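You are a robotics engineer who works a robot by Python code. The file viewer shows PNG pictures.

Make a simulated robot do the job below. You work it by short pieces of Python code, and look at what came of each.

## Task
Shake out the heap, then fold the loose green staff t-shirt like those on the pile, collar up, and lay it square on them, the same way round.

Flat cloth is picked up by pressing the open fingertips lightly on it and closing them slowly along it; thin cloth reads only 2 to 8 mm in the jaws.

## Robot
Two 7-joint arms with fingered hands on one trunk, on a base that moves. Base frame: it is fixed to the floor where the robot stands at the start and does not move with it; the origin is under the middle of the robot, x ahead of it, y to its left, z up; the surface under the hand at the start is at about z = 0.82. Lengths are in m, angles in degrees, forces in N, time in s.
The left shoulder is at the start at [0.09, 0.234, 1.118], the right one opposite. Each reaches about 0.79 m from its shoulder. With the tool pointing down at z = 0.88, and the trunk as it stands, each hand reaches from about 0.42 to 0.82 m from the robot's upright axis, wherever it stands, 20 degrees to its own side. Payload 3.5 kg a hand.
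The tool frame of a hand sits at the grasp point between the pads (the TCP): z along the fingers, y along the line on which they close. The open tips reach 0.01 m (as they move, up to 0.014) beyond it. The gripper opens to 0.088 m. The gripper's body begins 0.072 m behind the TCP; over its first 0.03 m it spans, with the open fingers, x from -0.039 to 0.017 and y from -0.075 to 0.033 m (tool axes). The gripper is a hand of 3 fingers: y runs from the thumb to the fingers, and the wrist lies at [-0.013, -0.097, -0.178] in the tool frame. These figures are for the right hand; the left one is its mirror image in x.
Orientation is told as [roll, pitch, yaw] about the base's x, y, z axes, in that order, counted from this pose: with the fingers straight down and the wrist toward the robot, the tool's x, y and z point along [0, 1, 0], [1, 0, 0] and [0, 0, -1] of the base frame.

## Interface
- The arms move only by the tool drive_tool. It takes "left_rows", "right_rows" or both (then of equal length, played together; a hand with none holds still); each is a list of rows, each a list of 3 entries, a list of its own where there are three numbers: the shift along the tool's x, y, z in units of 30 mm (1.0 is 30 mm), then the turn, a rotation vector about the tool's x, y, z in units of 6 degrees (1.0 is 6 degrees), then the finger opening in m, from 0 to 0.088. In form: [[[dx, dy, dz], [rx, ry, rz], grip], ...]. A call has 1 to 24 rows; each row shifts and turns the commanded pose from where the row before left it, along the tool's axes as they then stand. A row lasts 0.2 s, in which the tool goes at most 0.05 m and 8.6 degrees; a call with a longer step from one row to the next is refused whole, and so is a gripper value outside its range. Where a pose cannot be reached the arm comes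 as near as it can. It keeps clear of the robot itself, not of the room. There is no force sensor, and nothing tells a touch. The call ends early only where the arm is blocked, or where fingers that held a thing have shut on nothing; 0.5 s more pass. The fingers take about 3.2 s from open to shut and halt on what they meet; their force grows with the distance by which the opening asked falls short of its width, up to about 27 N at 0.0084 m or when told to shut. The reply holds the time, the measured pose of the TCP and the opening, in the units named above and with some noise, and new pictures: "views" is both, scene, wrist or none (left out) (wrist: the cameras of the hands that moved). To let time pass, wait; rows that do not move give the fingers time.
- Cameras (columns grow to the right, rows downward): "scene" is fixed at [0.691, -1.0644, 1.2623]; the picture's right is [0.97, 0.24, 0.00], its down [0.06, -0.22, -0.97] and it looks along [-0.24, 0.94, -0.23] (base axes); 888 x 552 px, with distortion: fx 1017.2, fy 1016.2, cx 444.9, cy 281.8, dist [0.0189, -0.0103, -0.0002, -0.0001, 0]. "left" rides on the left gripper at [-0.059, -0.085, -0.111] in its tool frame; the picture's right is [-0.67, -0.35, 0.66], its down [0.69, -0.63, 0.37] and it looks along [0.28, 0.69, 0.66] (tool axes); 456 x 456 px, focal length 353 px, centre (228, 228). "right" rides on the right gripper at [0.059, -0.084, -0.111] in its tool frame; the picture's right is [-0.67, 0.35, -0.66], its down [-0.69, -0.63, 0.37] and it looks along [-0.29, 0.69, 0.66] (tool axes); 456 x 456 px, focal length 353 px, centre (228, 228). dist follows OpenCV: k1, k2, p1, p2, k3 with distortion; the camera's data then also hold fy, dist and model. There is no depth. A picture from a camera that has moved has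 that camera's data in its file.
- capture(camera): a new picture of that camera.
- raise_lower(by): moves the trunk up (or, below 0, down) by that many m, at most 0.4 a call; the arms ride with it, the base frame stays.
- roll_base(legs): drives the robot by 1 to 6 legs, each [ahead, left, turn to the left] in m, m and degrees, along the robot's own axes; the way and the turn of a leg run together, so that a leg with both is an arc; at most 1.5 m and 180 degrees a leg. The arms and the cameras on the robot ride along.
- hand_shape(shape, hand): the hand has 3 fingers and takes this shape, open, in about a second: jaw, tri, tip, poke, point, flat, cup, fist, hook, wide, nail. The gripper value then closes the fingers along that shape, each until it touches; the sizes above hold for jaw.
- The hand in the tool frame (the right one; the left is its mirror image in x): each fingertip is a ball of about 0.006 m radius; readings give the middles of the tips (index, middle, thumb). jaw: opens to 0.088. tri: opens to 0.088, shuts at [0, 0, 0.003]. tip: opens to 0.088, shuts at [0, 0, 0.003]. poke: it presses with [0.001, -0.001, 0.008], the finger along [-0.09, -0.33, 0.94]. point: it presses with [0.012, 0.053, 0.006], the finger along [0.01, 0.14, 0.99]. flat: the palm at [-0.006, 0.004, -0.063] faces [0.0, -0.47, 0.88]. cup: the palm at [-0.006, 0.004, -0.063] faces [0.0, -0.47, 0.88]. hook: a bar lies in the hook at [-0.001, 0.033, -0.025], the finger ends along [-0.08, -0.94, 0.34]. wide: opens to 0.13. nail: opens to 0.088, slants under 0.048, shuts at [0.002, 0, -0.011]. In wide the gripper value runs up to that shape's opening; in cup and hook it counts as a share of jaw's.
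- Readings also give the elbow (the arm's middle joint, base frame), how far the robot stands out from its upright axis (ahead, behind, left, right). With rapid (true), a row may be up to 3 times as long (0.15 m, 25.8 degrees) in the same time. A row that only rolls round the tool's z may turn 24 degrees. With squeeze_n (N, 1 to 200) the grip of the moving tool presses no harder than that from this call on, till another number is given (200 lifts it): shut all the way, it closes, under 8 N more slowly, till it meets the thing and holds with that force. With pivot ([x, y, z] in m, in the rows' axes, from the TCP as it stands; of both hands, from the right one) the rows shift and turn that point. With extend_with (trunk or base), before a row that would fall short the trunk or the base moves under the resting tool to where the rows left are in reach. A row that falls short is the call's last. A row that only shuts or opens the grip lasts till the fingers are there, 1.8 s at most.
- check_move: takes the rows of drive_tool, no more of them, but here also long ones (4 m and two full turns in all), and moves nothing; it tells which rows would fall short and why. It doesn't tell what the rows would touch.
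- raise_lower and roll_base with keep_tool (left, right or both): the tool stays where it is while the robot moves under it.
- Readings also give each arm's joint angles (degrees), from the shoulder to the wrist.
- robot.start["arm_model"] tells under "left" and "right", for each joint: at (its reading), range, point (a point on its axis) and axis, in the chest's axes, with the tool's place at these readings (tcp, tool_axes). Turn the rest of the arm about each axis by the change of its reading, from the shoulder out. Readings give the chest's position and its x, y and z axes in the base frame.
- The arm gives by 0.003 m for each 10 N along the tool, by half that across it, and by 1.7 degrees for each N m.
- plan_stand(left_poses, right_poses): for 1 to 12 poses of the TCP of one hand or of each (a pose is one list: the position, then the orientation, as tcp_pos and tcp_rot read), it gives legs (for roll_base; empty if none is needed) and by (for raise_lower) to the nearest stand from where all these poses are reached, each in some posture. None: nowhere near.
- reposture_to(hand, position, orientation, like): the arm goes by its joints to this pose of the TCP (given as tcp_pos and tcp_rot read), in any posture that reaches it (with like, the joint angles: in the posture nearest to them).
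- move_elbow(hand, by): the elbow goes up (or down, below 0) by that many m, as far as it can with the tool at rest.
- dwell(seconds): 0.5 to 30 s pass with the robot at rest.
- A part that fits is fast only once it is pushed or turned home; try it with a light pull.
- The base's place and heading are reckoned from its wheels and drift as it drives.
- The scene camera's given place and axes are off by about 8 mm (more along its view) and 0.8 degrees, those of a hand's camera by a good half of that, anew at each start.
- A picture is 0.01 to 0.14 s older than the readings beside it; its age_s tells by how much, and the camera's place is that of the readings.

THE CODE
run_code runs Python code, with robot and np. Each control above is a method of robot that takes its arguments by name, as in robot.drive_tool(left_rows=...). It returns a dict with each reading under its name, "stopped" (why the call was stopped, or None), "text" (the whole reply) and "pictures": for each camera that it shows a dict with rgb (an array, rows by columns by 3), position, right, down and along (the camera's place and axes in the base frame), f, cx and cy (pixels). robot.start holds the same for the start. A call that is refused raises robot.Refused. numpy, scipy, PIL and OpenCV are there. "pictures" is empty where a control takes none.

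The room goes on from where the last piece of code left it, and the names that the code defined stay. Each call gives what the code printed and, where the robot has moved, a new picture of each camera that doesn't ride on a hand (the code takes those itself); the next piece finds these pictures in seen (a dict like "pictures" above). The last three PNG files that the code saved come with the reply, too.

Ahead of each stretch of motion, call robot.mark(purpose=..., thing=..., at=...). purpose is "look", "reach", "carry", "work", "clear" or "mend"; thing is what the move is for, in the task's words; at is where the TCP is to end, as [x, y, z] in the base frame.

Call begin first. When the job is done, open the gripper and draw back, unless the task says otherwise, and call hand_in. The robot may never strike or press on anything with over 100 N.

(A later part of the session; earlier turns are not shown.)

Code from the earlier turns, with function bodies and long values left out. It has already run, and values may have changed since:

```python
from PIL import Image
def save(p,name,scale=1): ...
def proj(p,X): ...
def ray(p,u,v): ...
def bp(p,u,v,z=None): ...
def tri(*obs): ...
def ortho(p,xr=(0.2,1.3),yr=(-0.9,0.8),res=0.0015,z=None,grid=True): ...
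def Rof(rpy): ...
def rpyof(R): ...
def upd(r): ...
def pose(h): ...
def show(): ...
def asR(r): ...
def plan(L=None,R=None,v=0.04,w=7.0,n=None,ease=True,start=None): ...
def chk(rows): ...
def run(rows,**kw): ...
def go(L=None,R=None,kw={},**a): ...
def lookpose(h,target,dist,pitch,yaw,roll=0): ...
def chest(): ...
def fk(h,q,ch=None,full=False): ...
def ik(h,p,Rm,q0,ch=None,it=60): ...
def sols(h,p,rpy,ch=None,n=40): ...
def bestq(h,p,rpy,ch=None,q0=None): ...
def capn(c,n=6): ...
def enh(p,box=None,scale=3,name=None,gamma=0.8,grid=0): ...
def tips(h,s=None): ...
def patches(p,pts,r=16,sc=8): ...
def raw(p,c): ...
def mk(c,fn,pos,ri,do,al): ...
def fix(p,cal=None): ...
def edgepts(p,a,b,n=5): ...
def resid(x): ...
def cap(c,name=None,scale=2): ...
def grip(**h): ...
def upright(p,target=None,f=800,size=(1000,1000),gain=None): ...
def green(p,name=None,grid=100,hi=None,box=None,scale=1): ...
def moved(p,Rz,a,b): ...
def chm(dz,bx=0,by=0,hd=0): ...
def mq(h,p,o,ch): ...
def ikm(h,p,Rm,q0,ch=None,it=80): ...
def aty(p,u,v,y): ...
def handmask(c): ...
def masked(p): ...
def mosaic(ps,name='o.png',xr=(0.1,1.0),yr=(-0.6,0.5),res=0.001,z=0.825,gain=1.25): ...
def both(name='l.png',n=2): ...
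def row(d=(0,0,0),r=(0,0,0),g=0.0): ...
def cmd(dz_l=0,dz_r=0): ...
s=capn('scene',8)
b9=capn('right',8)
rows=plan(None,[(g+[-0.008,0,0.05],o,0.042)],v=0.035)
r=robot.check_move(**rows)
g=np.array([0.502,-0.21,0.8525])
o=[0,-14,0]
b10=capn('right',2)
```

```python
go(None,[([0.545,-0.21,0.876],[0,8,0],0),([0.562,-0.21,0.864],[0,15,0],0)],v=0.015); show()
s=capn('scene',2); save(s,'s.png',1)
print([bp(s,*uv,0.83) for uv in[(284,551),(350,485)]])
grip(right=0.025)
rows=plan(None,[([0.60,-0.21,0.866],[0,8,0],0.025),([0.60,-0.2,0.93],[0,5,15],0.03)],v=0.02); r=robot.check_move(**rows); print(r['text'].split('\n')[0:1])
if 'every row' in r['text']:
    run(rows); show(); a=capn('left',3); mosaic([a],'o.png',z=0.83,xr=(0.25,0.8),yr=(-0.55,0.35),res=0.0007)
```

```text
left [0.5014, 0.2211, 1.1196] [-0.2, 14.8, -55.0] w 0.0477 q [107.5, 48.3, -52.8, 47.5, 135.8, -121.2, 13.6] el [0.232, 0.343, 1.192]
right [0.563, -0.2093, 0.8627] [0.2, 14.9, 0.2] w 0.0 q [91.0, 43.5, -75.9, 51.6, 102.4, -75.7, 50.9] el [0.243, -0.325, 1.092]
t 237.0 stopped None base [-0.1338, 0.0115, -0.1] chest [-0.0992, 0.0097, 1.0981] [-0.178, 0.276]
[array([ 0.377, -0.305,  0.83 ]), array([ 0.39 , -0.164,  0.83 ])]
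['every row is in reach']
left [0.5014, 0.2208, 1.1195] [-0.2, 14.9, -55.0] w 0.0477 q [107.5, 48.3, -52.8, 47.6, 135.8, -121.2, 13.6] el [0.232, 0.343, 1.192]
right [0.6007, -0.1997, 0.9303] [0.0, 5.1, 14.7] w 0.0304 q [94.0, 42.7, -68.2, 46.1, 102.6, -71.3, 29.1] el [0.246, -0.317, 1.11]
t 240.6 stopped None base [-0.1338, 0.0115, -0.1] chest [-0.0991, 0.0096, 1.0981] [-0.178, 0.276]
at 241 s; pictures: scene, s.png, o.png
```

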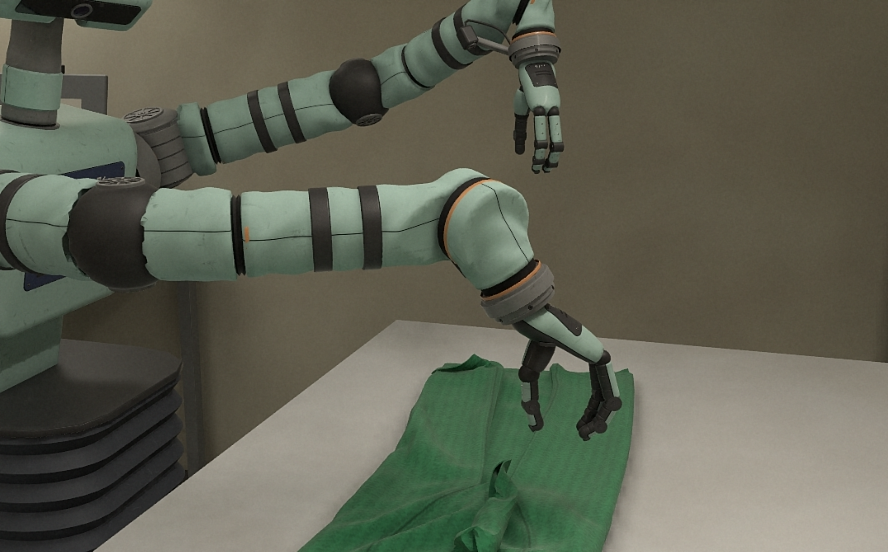

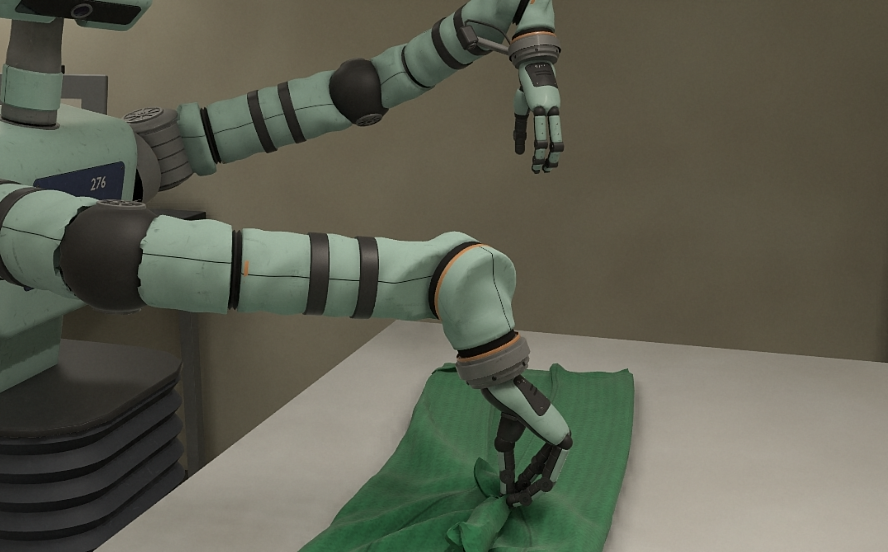

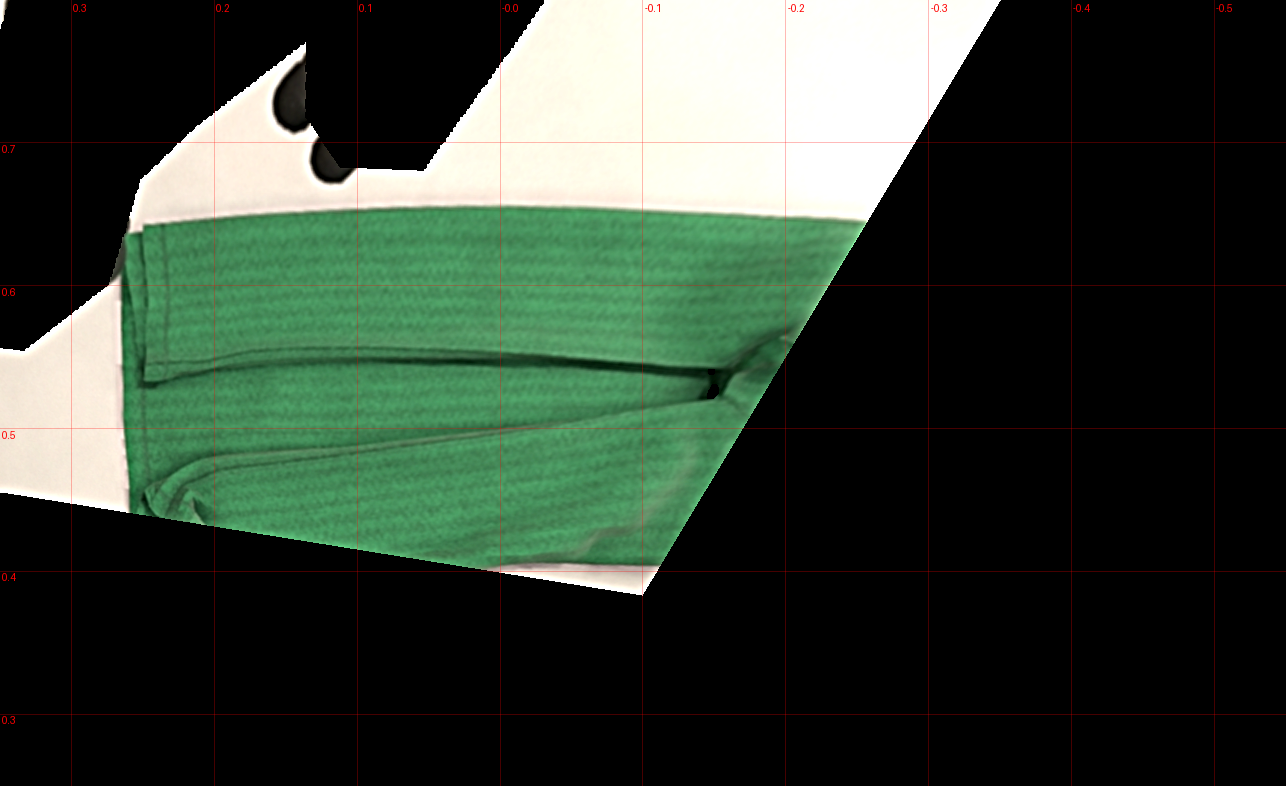

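```python
robot.mark(purpose="mend",thing="near sleeve and near fold of the loose green t-shirt",at=[0.47,-0.29,1.03])
rows=plan(None,[([0.47,-0.30,1.04],[0,20,45],0.04)],v=0.04); r=robot.check_move(**rows); print(r['text'].split('\n')[0:1])
if 'every row' in r['text']:
    run(rows); show(); b11=capn('right',5); s=capn('scene',6)
    mosaic([b11,a,s],'o.png',z=0.83,xr=(0.25,0.8),yr=(-0.55,0.35),res=0.0007)
    green(b11,'r.png',grid=20,box=(0,80,280,360),scale=4); green(s,'s.png',grid=20,box=(340,440,560,552),scale=6)
```

```text
['every row is in reach']
left [0.5015, 0.2204, 1.1194] [-0.2, 14.9, -55.0] w 0.0477 q [107.6, 48.2, -52.8, 47.4, 135.7, -121.2, 13.5] el [0.232, 0.342, 1.192]
right [0.4696, -0.3007, 1.04] [0.0, 19.8, 45.1] w 0.0397 q [98.3, 66.5, -64.0, 66.7, 135.4, -107.8, 13.4] el [0.186, -0.413, 1.168]
t 242.4 stopped None base [-0.1338, 0.0115, -0.1] chest [-0.0993, 0.0092, 1.0979] [-0.178, 0.276]
at 242 s; pictures: scene, o.png, r.png, s.png
```

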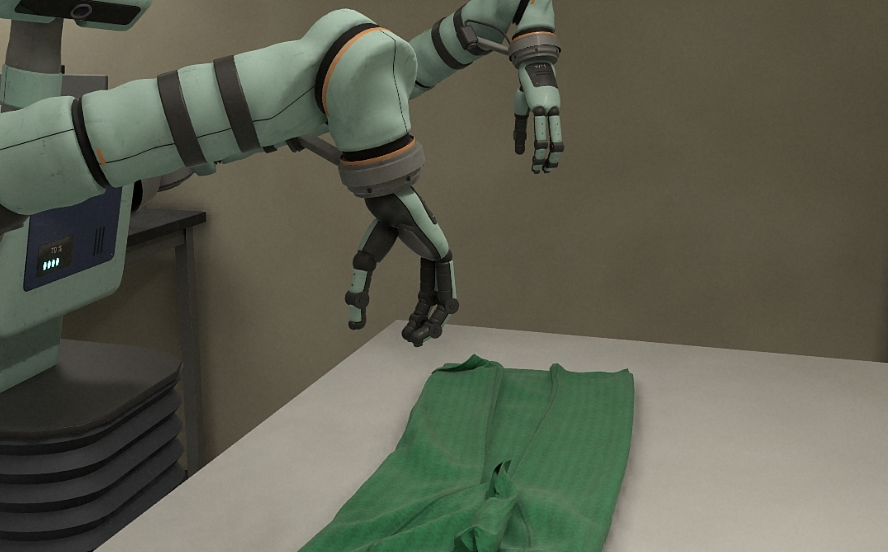

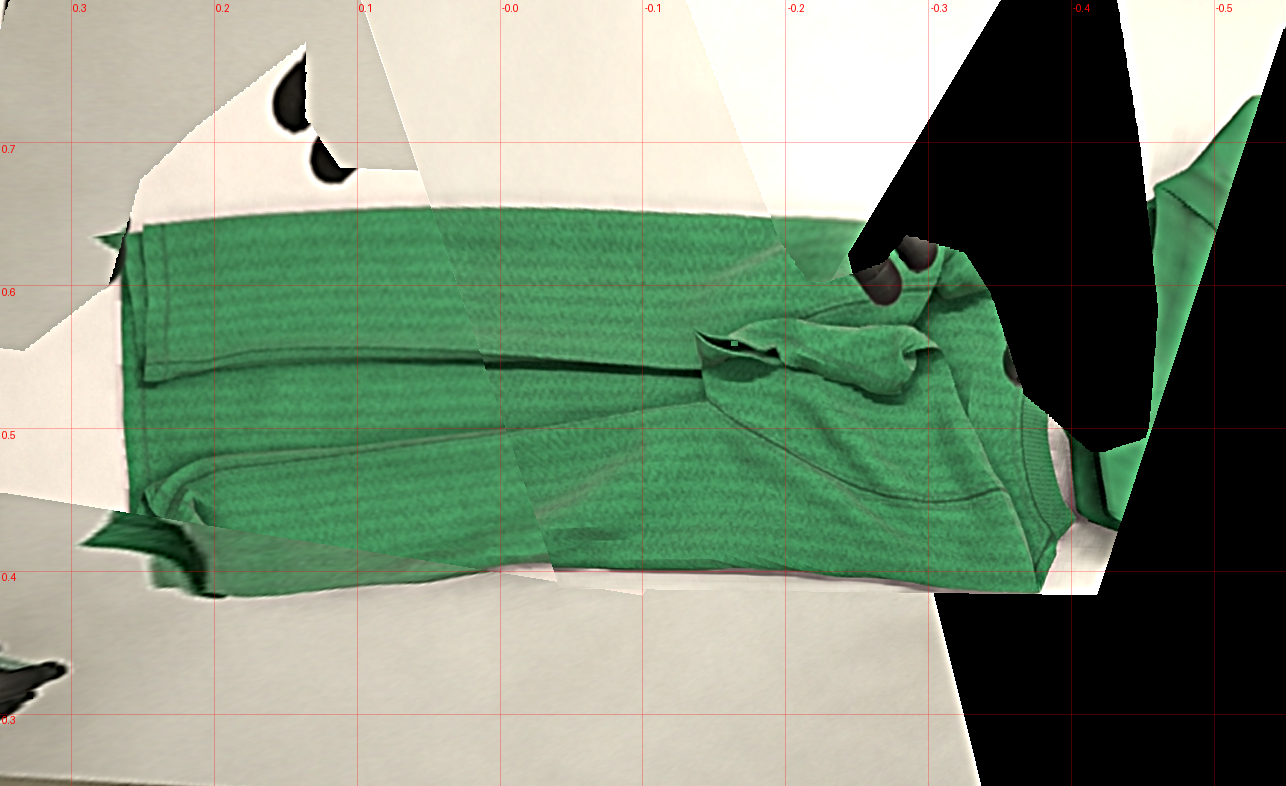

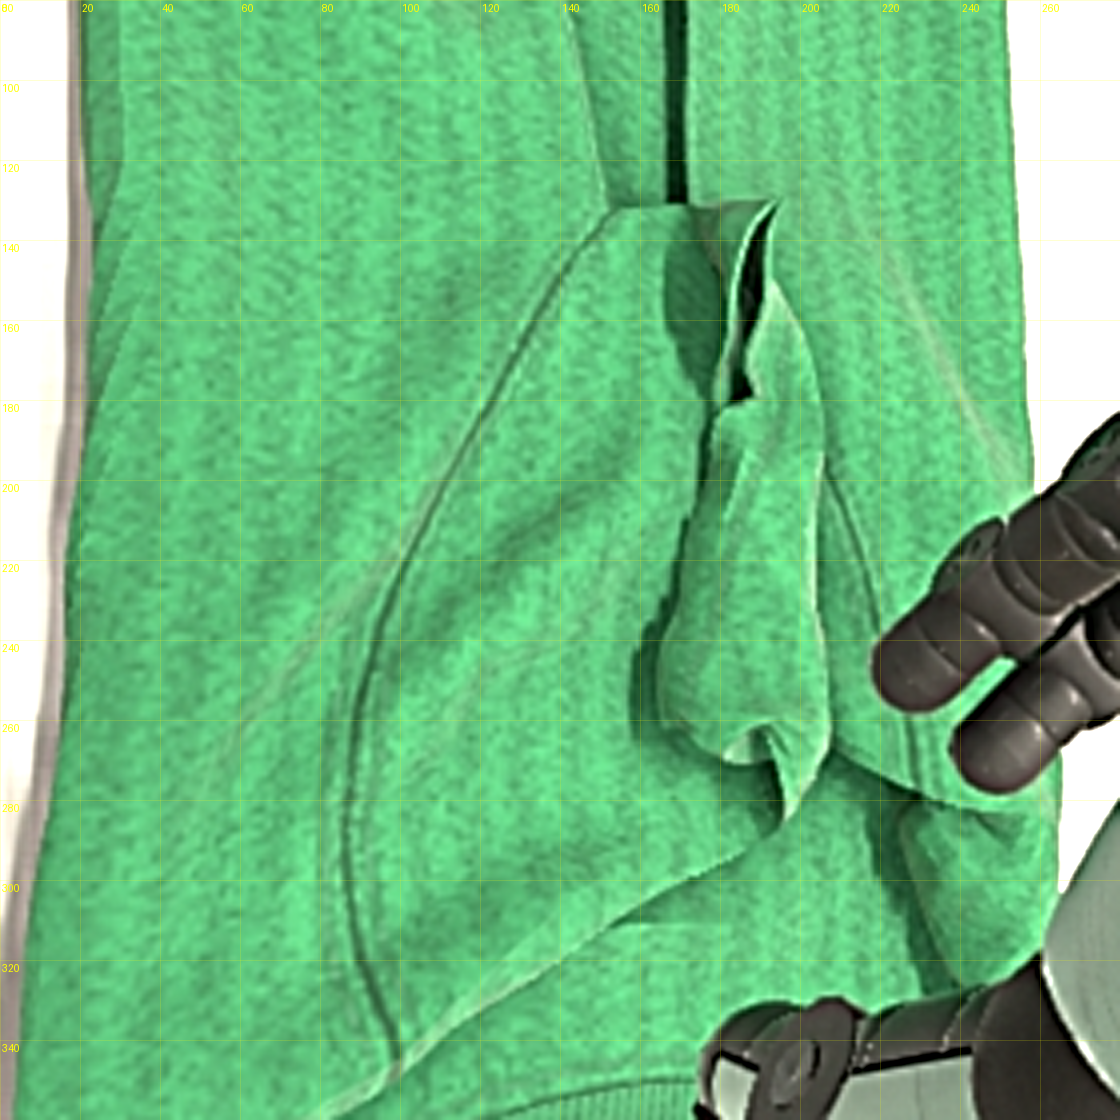

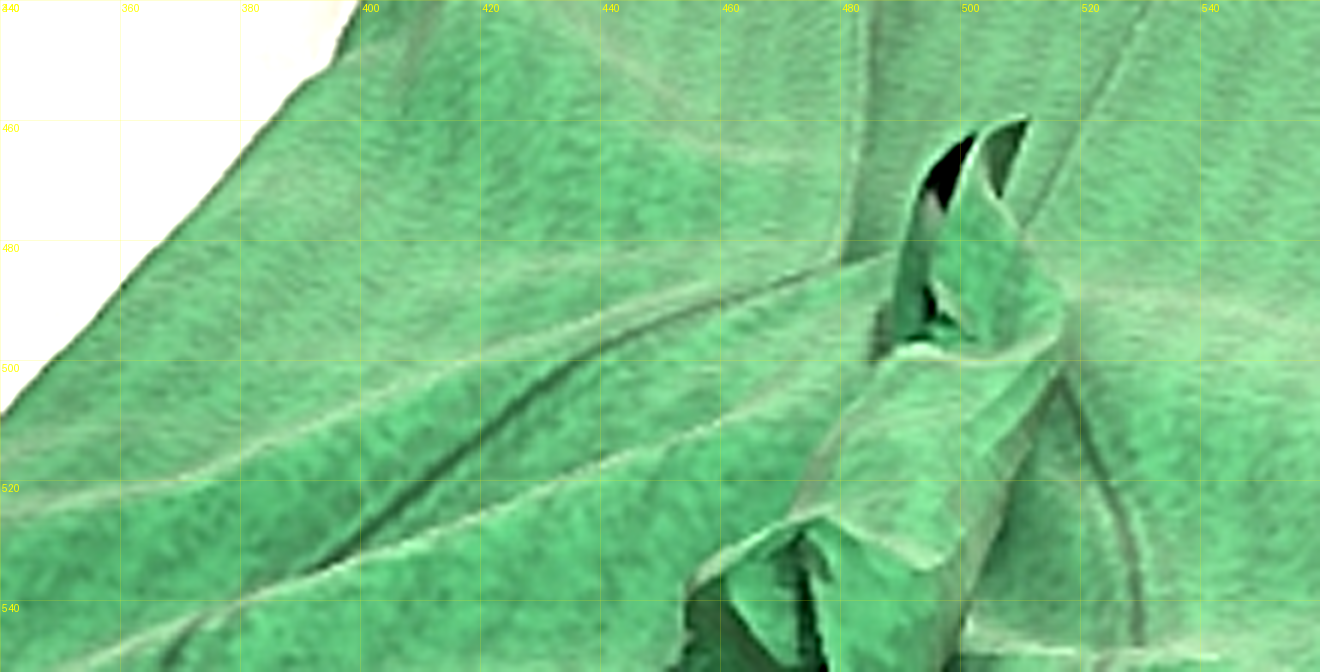

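```python
qL=[80,50,-40,60,110,-70,0]; qR=[80,60,-80,100,110,-40,-10]
def tst(name,base,pl,ol,pr,orr,dz=0):
    ch=chm(dz,*base); a=ikm('left',np.array(pl),Rof(ol),qL,ch); b=ikm('right',np.array(pr),Rof(orr),qR,ch)
    print(name,base,'L',np.round(a[0]),round(a[1],3),round(a[2]),'R',np.round(b[0]),round(b[1],3),round(b[2]))
for by in(0.05,0.12):
    tst('hem',(-0.03,by),[0.615,0.25,0.83],[0,0,-70],[0.415,0.25,0.83],[0,0,80])
    tst('shift',(-0.03,by),[0.615,0.33,0.85],[0,-10,-60],[0.415,0.33,0.85],[0,-10,80])
    tst('apex',(-0.03,by),[0.615,0.06,1.1],[0,-10,-65],[0.415,0.06,1.1],[0,-10,80])
for by in(-0.3,-0.4):
    tst('apex2',(-0.04,by),[0.615,-0.05,1.08],[0,-10,-60],[0.415,-0.05,1.08],[0,-20,80])
    tst('end',(-0.04,by),[0.615,-0.27,0.86],[0,20,-65],[0.415,-0.27,0.86],[0,-35,80])
    tst('pinch',(-0.04,by),[0.61,-0.28,0.83],[0,0,-75],[0.415,-0.27,0.83],[0,0,85])
    tst('lift',(-0.04,by),[0.61,-0.2,1.24],[0,-30,-70],[0.415,-0.2,1.24],[0,-15,80])
for by in(-0.6,-0.7):
    tst('above',(-0.05,by),[0.55,-0.79,1.21],[0,-30,-75],[0.365,-0.72,1.21],[0,-10,60])
    tst('final',(-0.05,by),[0.645,-0.51,0.91],[0,-35,-80],[0.46,-0.44,0.91],[0,30,70])
```

```text
hem (-0.03, 0.05) L [ 65.  35. -24.  54. 105. -93. -29.] 0.0 52 R [ 96.  12. -86.  76.  95. -46.  18.] 0.0 35
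shift (-0.03, 0.05) L [ 56.  38.  -5.  58. 105. -95. -30.] 0.0 56 R [ 99.   2. -87.  63.  96. -33.  12.] 0.0 25
apex (-0.03, 0.05) L [ 95.  29. -31.  57. 110. -94.   5.] 0.0 52 R [ 92.  50. -45. 108. 123. -80.  22.] 0.0 36
hem (-0.03, 0.12) L [ 69.  32. -35.  55. 105. -83. -25.] 0.0 53 R [ 89.  25. -82.  91.  89. -50.  20.] 0.0 48
shift (-0.03, 0.12) L [ 57.  38. -17.  65. 103. -84. -24.] 0.0 61 R [ 95.  16. -85.  82.  85. -35.  20.] 0.0 39
apex (-0.03, 0.12) L [102.  23. -42.  48. 111. -84.   3.] 0.0 46 R [ 84.  59. -36. 111. 131. -84.  17.] 0.0 33
apex2 (-0.04, -0.3) L [  81.   45.   -9.   56.  117. -114.   -3.] 0.0 47 R [113.  20. -71.  79. 107. -44.  17.] 0.0 43
end (-0.04, -0.3) L [ 97.   7. -59.  11. 111. -87. -19.] 0.002 9 R [ 56.  47. -58. 107. 106. -26. -33.] 0.0 37
pinch (-0.04, -0.3) L [ 81.  21. -50.  40. 111. -75. -30.] 0.0 38 R [ 82.  41. -77. 101.  99. -52.   3.] 0.0 43
lift (-0.04, -0.3) L [  99.   30.    2.   47.  114. -110.   -3.] 0.0 45 R [ 107.   26.  -29.   82.  122. -101.   33.] 0.0 42
apex2 (-0.04, -0.4) L [  86.   50.   -6.   36.  120. -122.  -17.] 0.0 34 R [121.  -2. -73.  46. 123. -44.   1.] 0.0 21
end (-0.04, -0.4) L [ 86.  27. -52.  40. 108. -94. -11.] 0.0 38 R [ 73.  35. -75.  99.  77. -12.  -3.] 0.0 45
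pinch (-0.04, -0.4) L [ 72.  29. -34.  48. 108. -87. -31.] 0.0 46 R [ 89.  24. -81.  86.  98. -51.   8.] 0.0 47
lift (-0.04, -0.4) L [ 101.   39.    7.   36.  120. -122.   -7.] 0.0 34 R [119.  17. -42.  64. 119. -86.  23.] 0.0 40
above (-0.05, -0.6) L [113.  13. -39.  38. 119. -67. -11.] 0.0 36 R [105.  80. -45. 114. 141. -84.  34.] 0.0 23
final (-0.05, -0.6) L [ 87.  20.  -7.   3. 127. -95. -68.] 0.009 1 R [110.  -8. -78.  25. 128. -97.  14.] 0.0 15
above (-0.05, -0.7) L [101.  24. -27.  59. 114. -80.  -1.] 0.0 47 R [110.  60. -46. 111. 128. -87.  51.] 0.0 33
final (-0.05, -0.7) L [  85.   29.   -6.    2.  132. -107.  -66.] 0.022 0 R [114. -23. -82.   7. 132. -92.   9.] 0.062 0
at 242 s; pictures: none, as the robot has not moved
```

```python
robot.mark(purpose="reach",thing="hem of the loose green t-shirt",at=[0.415,0.25,0.83])
r=upd(robot.roll_base(legs=[[0.10,0.07,0]])); show()
rows=plan([([0.612,0.275,1.0],[0,6,-65],0.052),([0.612,0.262,0.895],[0,0,-72],0.052)],[([0.47,0.05,0.99],[0,8,68],0.052),([0.418,0.235,0.90],[0,0,82],0.052)],v=0.04); r=robot.check_move(**rows); print(r['text'].split('\n')[0:1])
if 'every row' in r['text']:
    run(rows); show(); a12=capn('left',3); b12=capn('right',3); s=capn('scene',3)
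    Image.fromarray(np.hstack([np.array(enh(a12,None,1.7)),np.array(enh(b12,None,1.7))])).save('l.png')
    mosaic([b12,a12],'o.png',z=0.828,xr=(0.35,0.7),yr=(0.1,0.35),res=0.0004)
```

```text
left [0.6032, 0.2894, 1.1205] [-0.3, 15.0, -55.2] w 0.0477 q [107.7, 48.3, -52.9, 47.4, 136.1, -121.5, 13.8] el [0.3349, 0.412, 1.193]
right [0.5711, -0.2313, 1.0405] [0.0, 19.9, 44.9] w 0.0397 q [98.3, 66.6, -64.0, 66.8, 135.5, -107.8, 13.5] el [0.288, -0.344, 1.168]
t 244.2 stopped None base [-0.0343, 0.0787, -0.2] chest [0.0032, 0.0793, 1.0979] [-0.178, 0.277]
['every row is in reach']
left [0.6125, 0.2621, 0.8944] [-0.1, 0.0, -72.0] w 0.0502 q [74.2, 45.1, -39.4, 62.0, 120.0, -90.3, -21.8] el [0.321, 0.45, 1.033]
right [0.4187, 0.2353, 0.8995] [0.0, 0.2, 81.8] w 0.05 q [90.3, 20.5, -65.7, 89.1, 96.5, -69.7, 22.4] el [0.357, -0.144, 1.055]
t 248.1 stopped None base [-0.0344, 0.0786, -0.2] chest [0.0026, 0.0806, 1.0979] [-0.178, 0.277]
at 248 s; pictures: scene, l.png, o.png
```

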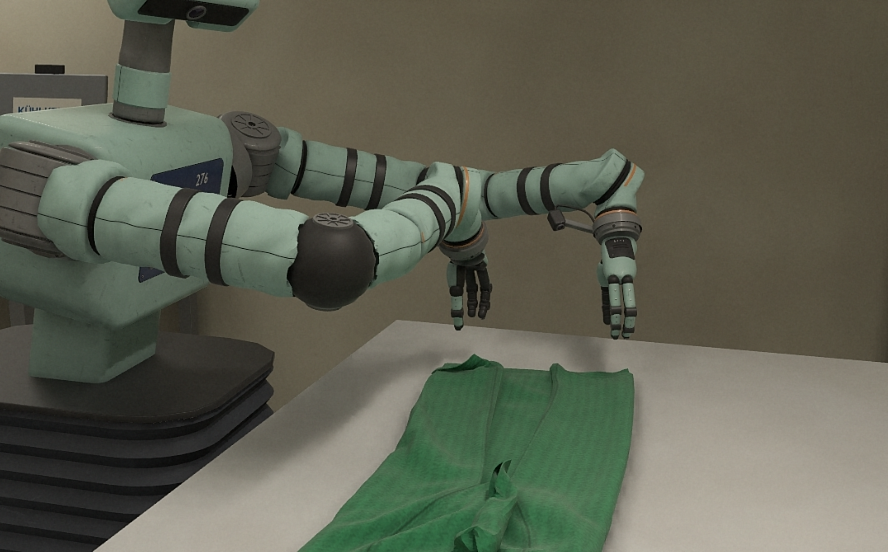

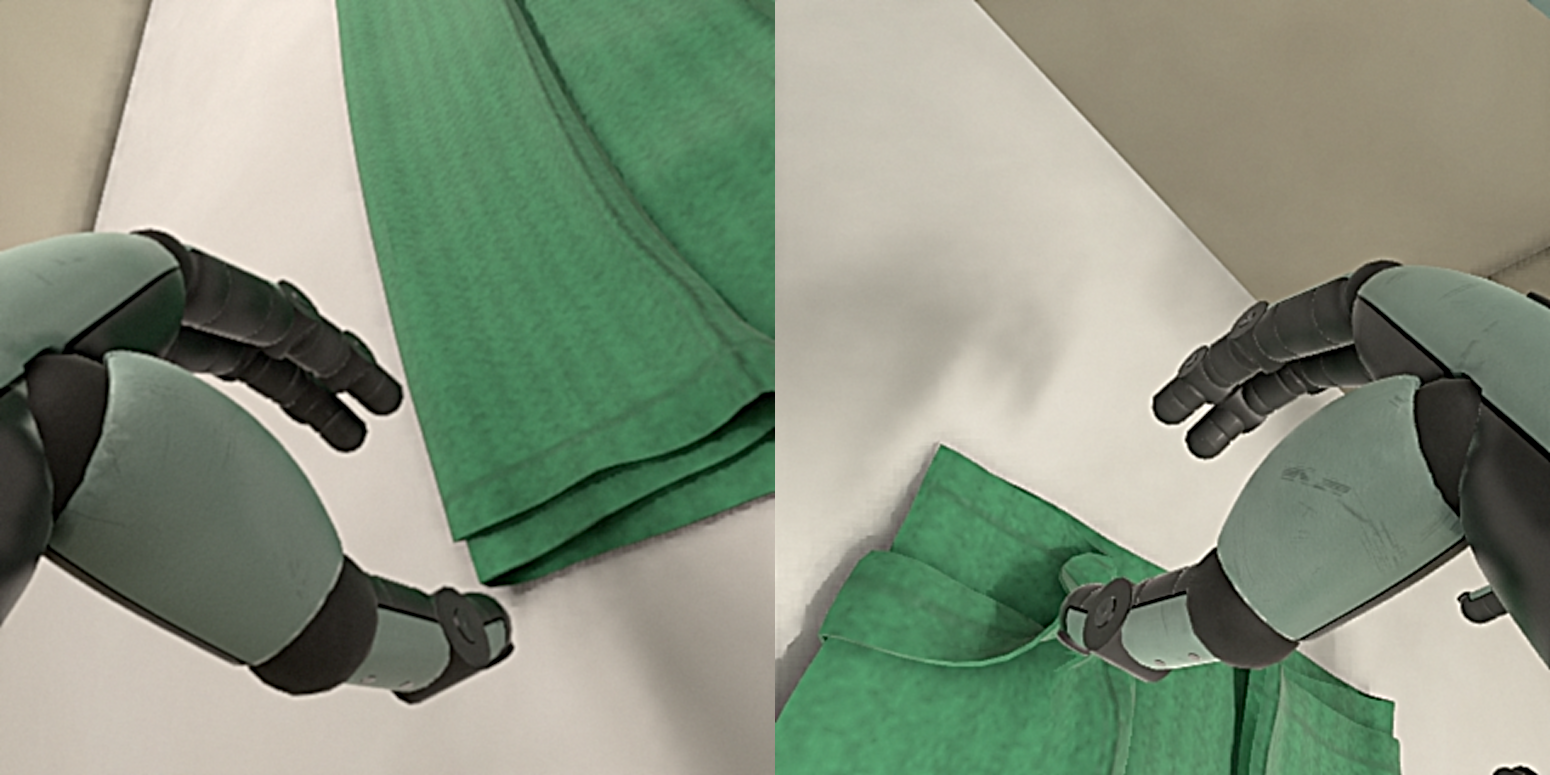

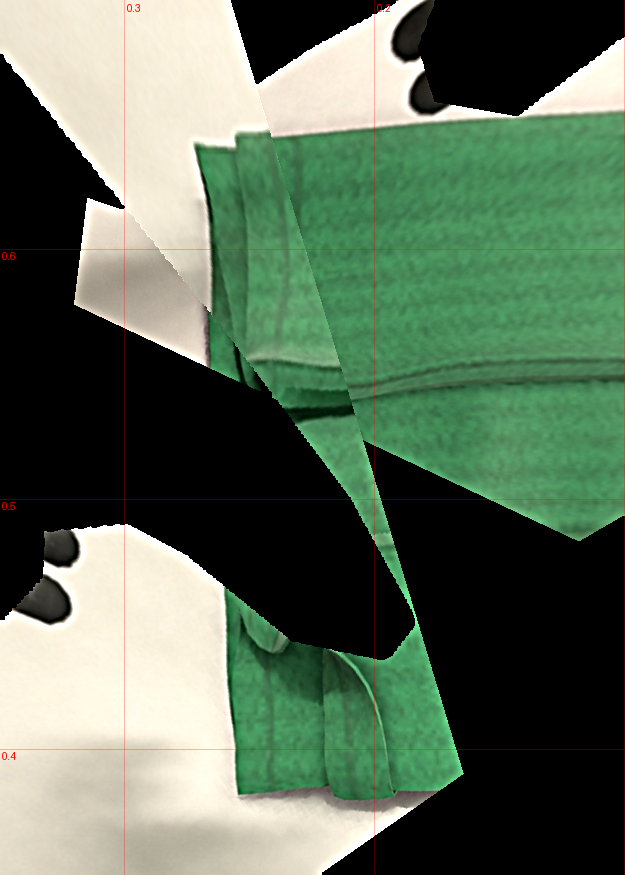

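```python
gl=np.array([0.610,0.251,0.8285]); gr=np.array([0.413,0.239,0.8285])
rows=plan([(gl+[0,0,0.025],[0,0,-75],0.052),(gl,[0,0,-75],0.052)],[(gr+[0,0,0.025],[0,0,85],0.052),(gr,[0,0,85],0.052)],v=0.02); r=robot.check_move(**rows); print(r['text'].split('\n')[0:1])
if 'every row' in r['text']:
    run(rows); show()
    L=[row((0,0.0018,0)) for _ in range(9)]+[row()]*3
    R=[row((0,-0.0018,0)) for _ in range(9)]+[row()]*3
    run(dict(left_rows=L,right_rows=R)); show(); both()
```

```text
['every row is in reach']
left [0.6097, 0.2507, 0.8322] [0.3, -0.5, -74.8] w 0.0504 q [69.6, 40.0, -39.0, 57.3, 116.0, -85.7, -31.2] el [0.319, 0.434, 1.001]
right [0.4114, 0.2394, 0.8332] [-0.3, 0.2, 85.1] w 0.05 q [83.1, 17.0, -68.5, 85.2, 90.9, -64.9, 14.0] el [0.346, -0.138, 1.0121]
t 249.6 stopped None base [-0.0344, 0.0786, -0.2] chest [-0.0001, 0.0802, 1.0984] [-0.178, 0.277]
left [0.6147, 0.2334, 0.8335] [0.3, -0.5, -74.8] w 0.0 q [71.3, 37.8, -39.5, 55.5, 114.9, -85.3, -30.6] el [0.325, 0.421, 1.003]
right [0.4107, 0.2225, 0.8314] [-0.2, -0.2, 85.0] w 0.0 q [81.7, 20.1, -68.3, 88.8, 90.5, -64.6, 14.2] el [0.346, -0.156, 1.009]
t 252.7 stopped None base [-0.0344, 0.0786, -0.2] chest [0.0003, 0.0796, 1.0981] [-0.178, 0.277]
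at 253 s; pictures: scene, l.png
```

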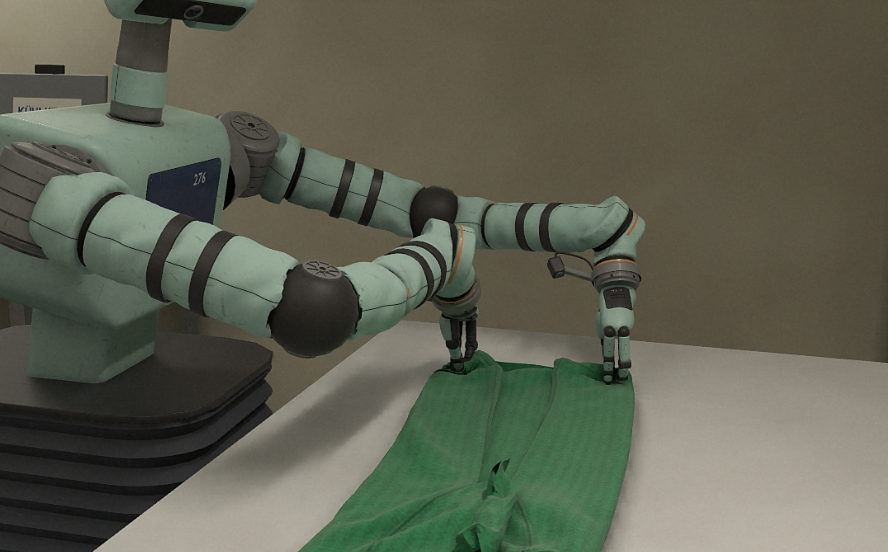

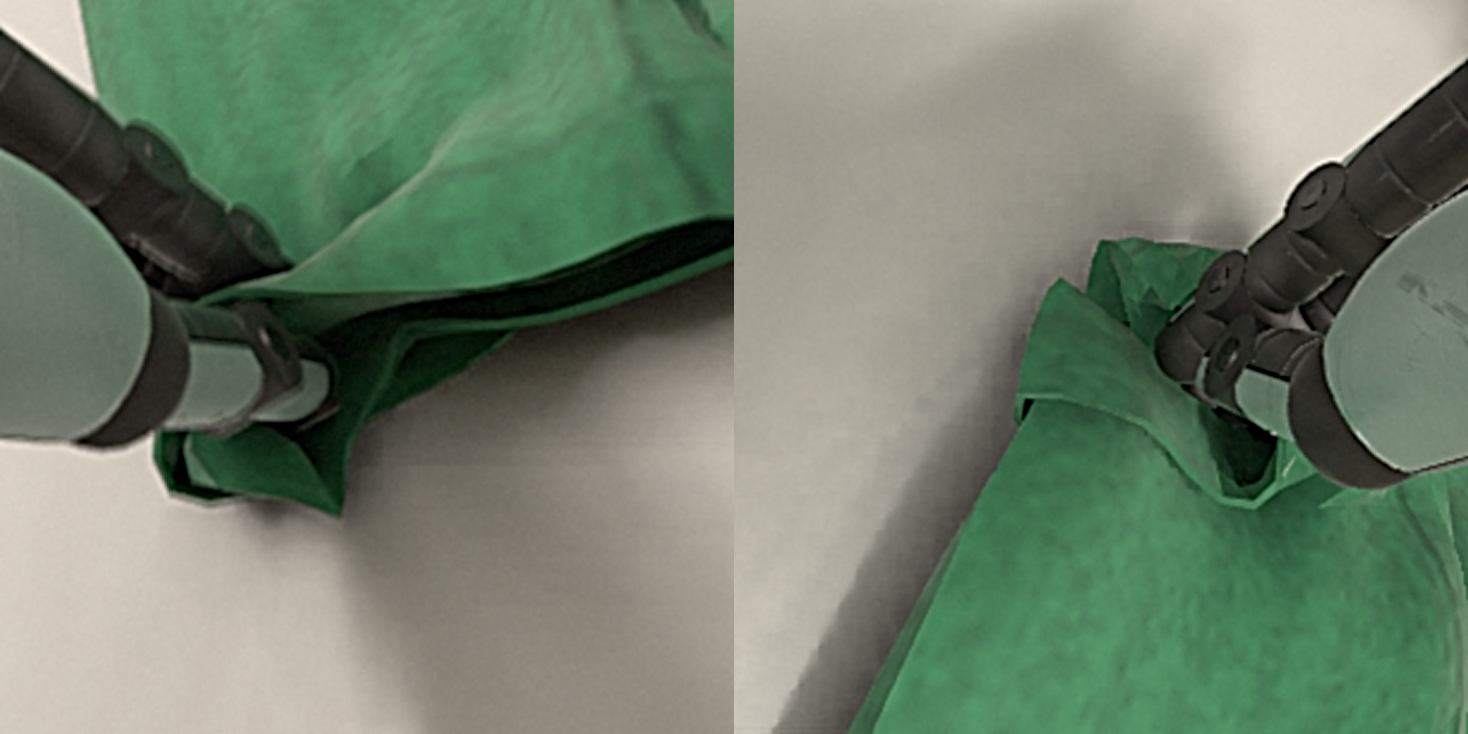

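```python
robot.mark(purpose="work",thing="hem of the loose green t-shirt (fold it up to the collar)",at=[0.41,-0.28,0.86])
rows=plan([([0.614,0.24,0.868],[0,0,-75],0)],[([0.411,0.228,0.866],[0,0,85],0)],v=0.015,start=cmd(0.005,0.003)); run(rows); show(); both(n=3)
s=capn('scene',4); green(s,'s.png',grid=20,box=(400,310,660,420),scale=5)
```

```text
left [0.6146, 0.2416, 0.8687] [-0.3, 0.2, -75.3] w 0.0 q [73.9, 40.4, -39.3, 57.7, 118.3, -90.3, -26.1] el [0.328, 0.429, 1.021]
right [0.4115, 0.2284, 0.8663] [0.3, 0.1, 85.1] w 0.0 q [85.9, 20.5, -66.8, 89.6, 95.0, -67.6, 16.9] el [0.353, -0.1511, 1.032]
t 254.6 stopped None base [-0.0344, 0.0786, -0.2] chest [0.0028, 0.0805, 1.0979] [-0.178, 0.277]
at 258 s; pictures: scene, l.png, s.png
```

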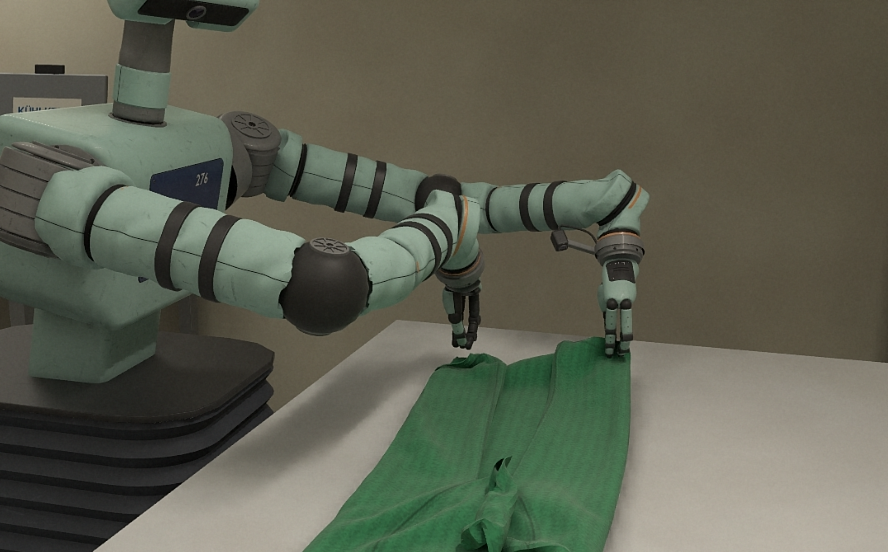

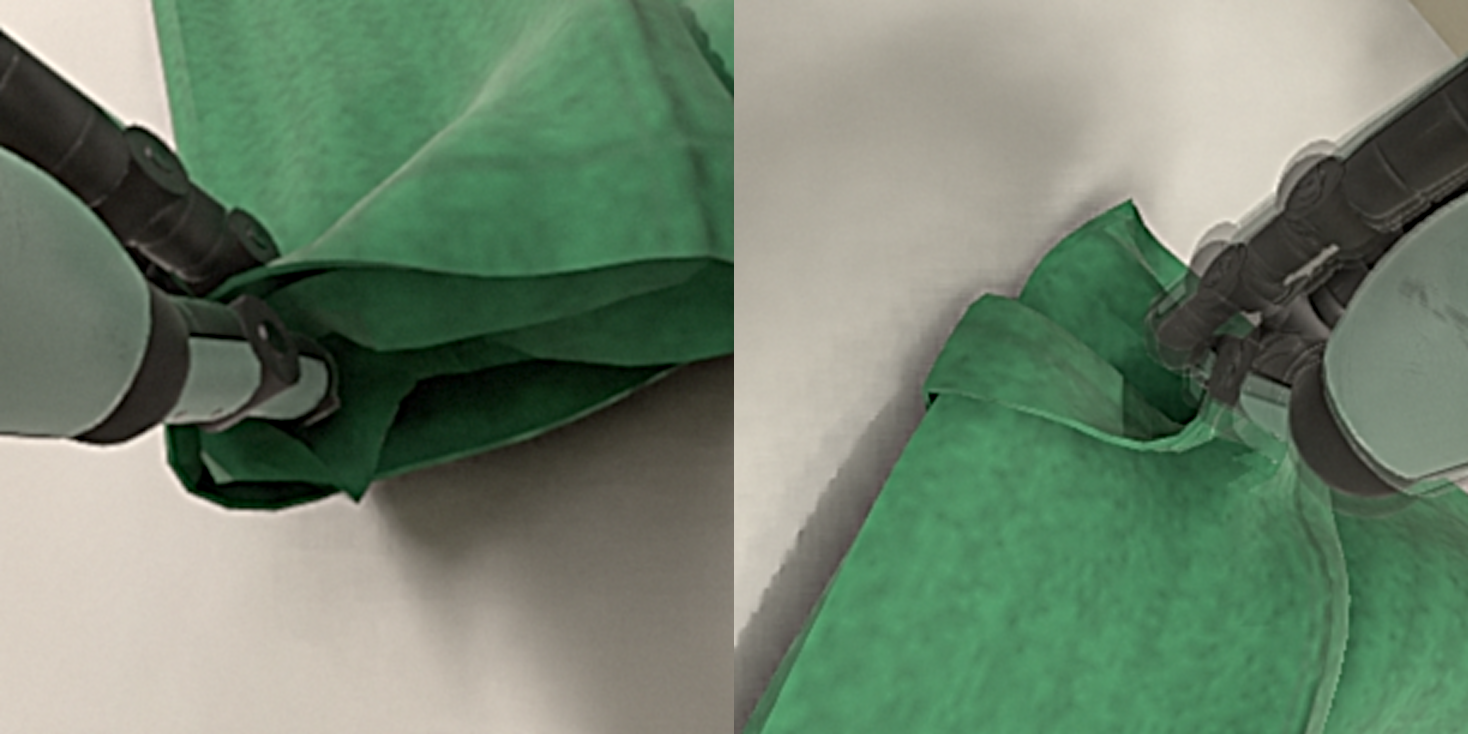

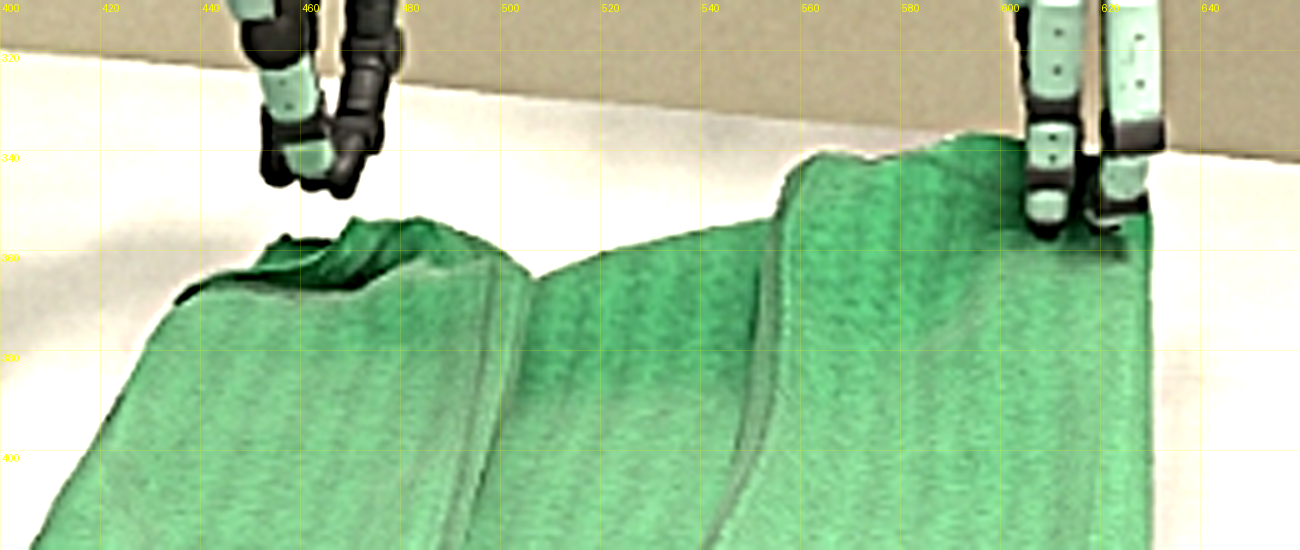

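```python
robot.mark(purpose="mend",thing="near hem corner of the loose green t-shirt (missed pinch)",at=[0.412,0.235,0.832])
grip(right=0.052)
b=capn('right',4); s=capn('scene',3); green(b,'r.png',grid=20,box=(60,170,300,410),scale=4)
print(tri((b,185,235),(s,457,357.5)))
for uv in[(125,273),(100,315)]: print(bp(b,*uv,0.835))
```

```text
(array([0.399, 0.271, 0.829]), [0.00010671009510330749, 0.00010671009510319925])
[0.381 0.227 0.835]
[0.381 0.206 0.835]
at 259 s; pictures: scene, r.png
```

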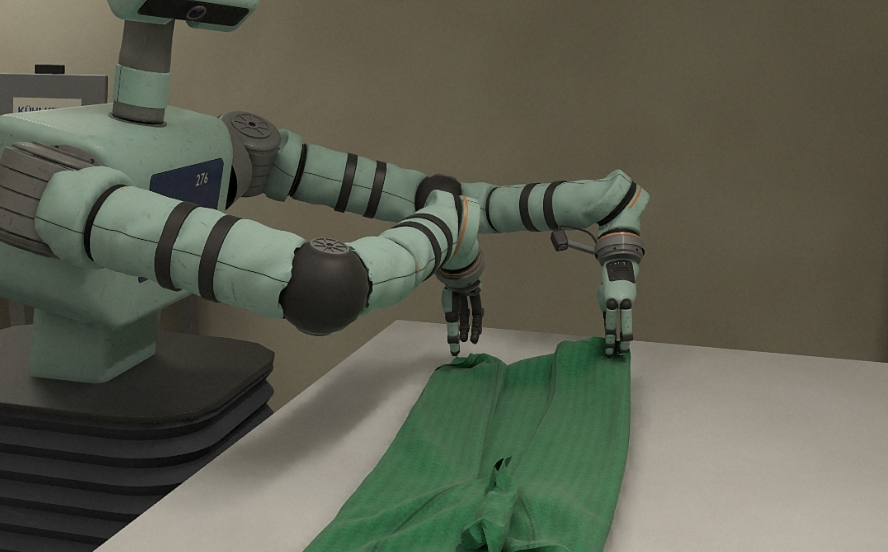

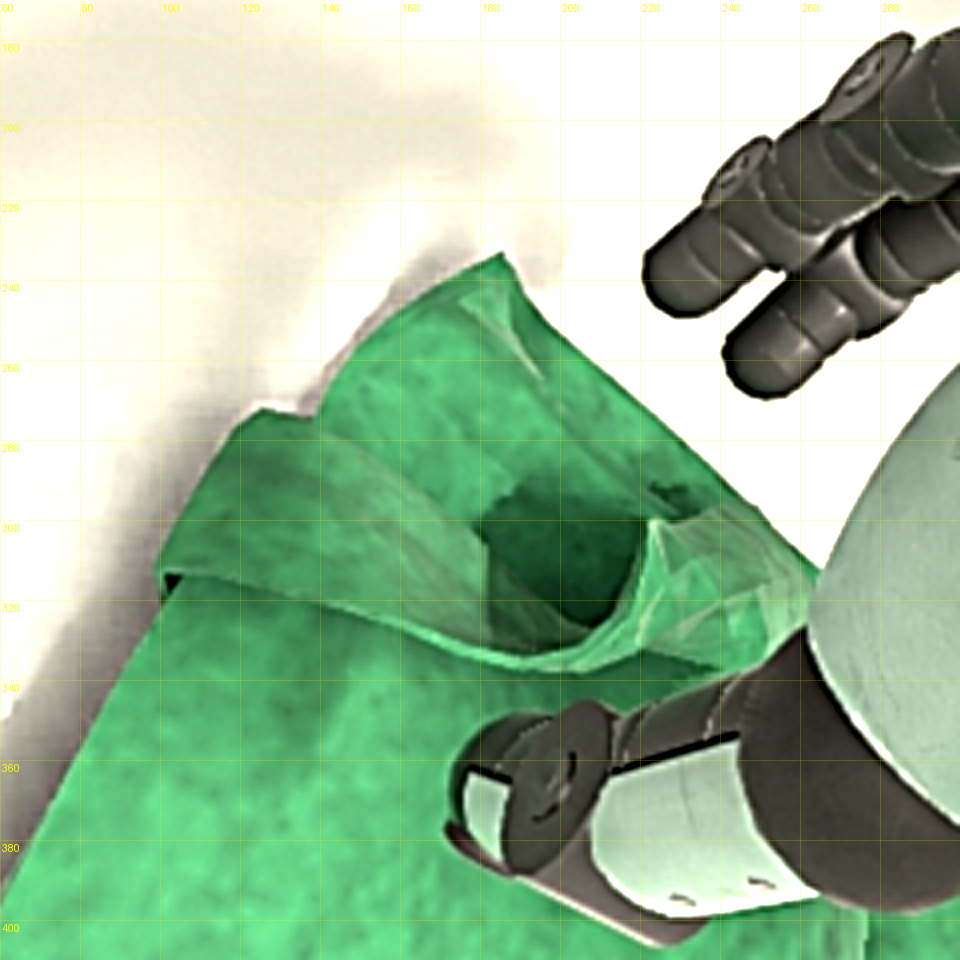

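```python
gr=np.array([0.411,0.219,0.829])
rows=plan(None,[(gr+[0,0,0.02],[0,0,87],0.058),(gr,[0,0,87],0.058)],v=0.015); run(rows); show(); save(cap('right'),'r.png',2)
R=[row((0,-0.001,0)) for _ in range(10)]+[row()]*3
run(dict(right_rows=R)); show(); both(n=2)
```

```text
left [0.6137, 0.2415, 0.8687] [-0.3, 0.3, -75.3] w 0.0 q [73.9, 40.3, -39.3, 57.5, 118.2, -90.2, -26.3] el [0.328, 0.428, 1.021]
right [0.4105, 0.2192, 0.8323] [0.0, 0.1, 87.0] w 0.0573 q [81.7, 20.5, -67.9, 88.7, 92.8, -65.4, 11.5] el [0.346, -0.158, 1.01]
t 260.2 stopped None base [-0.0344, 0.0786, -0.2] chest [0.0015, 0.0801, 1.0982] [-0.178, 0.277]
left [0.614, 0.2414, 0.8685] [-0.3, 0.3, -75.3] w 0.0 q [73.9, 40.3, -39.3, 57.4, 118.2, -90.3, -26.3] el [0.328, 0.428, 1.021]
right [0.4111, 0.2087, 0.8321] [0.0, 0.3, 86.9] w 0.0004 q [81.2, 22.2, -67.8, 90.5, 93.1, -65.6, 11.5] el [0.346, -0.167, 1.009]
t 263.5 stopped None base [-0.0344, 0.0786, -0.2] chest [0.0017, 0.0801, 1.098] [-0.178, 0.277]
at 265 s; pictures: scene, r.png, l.png
```

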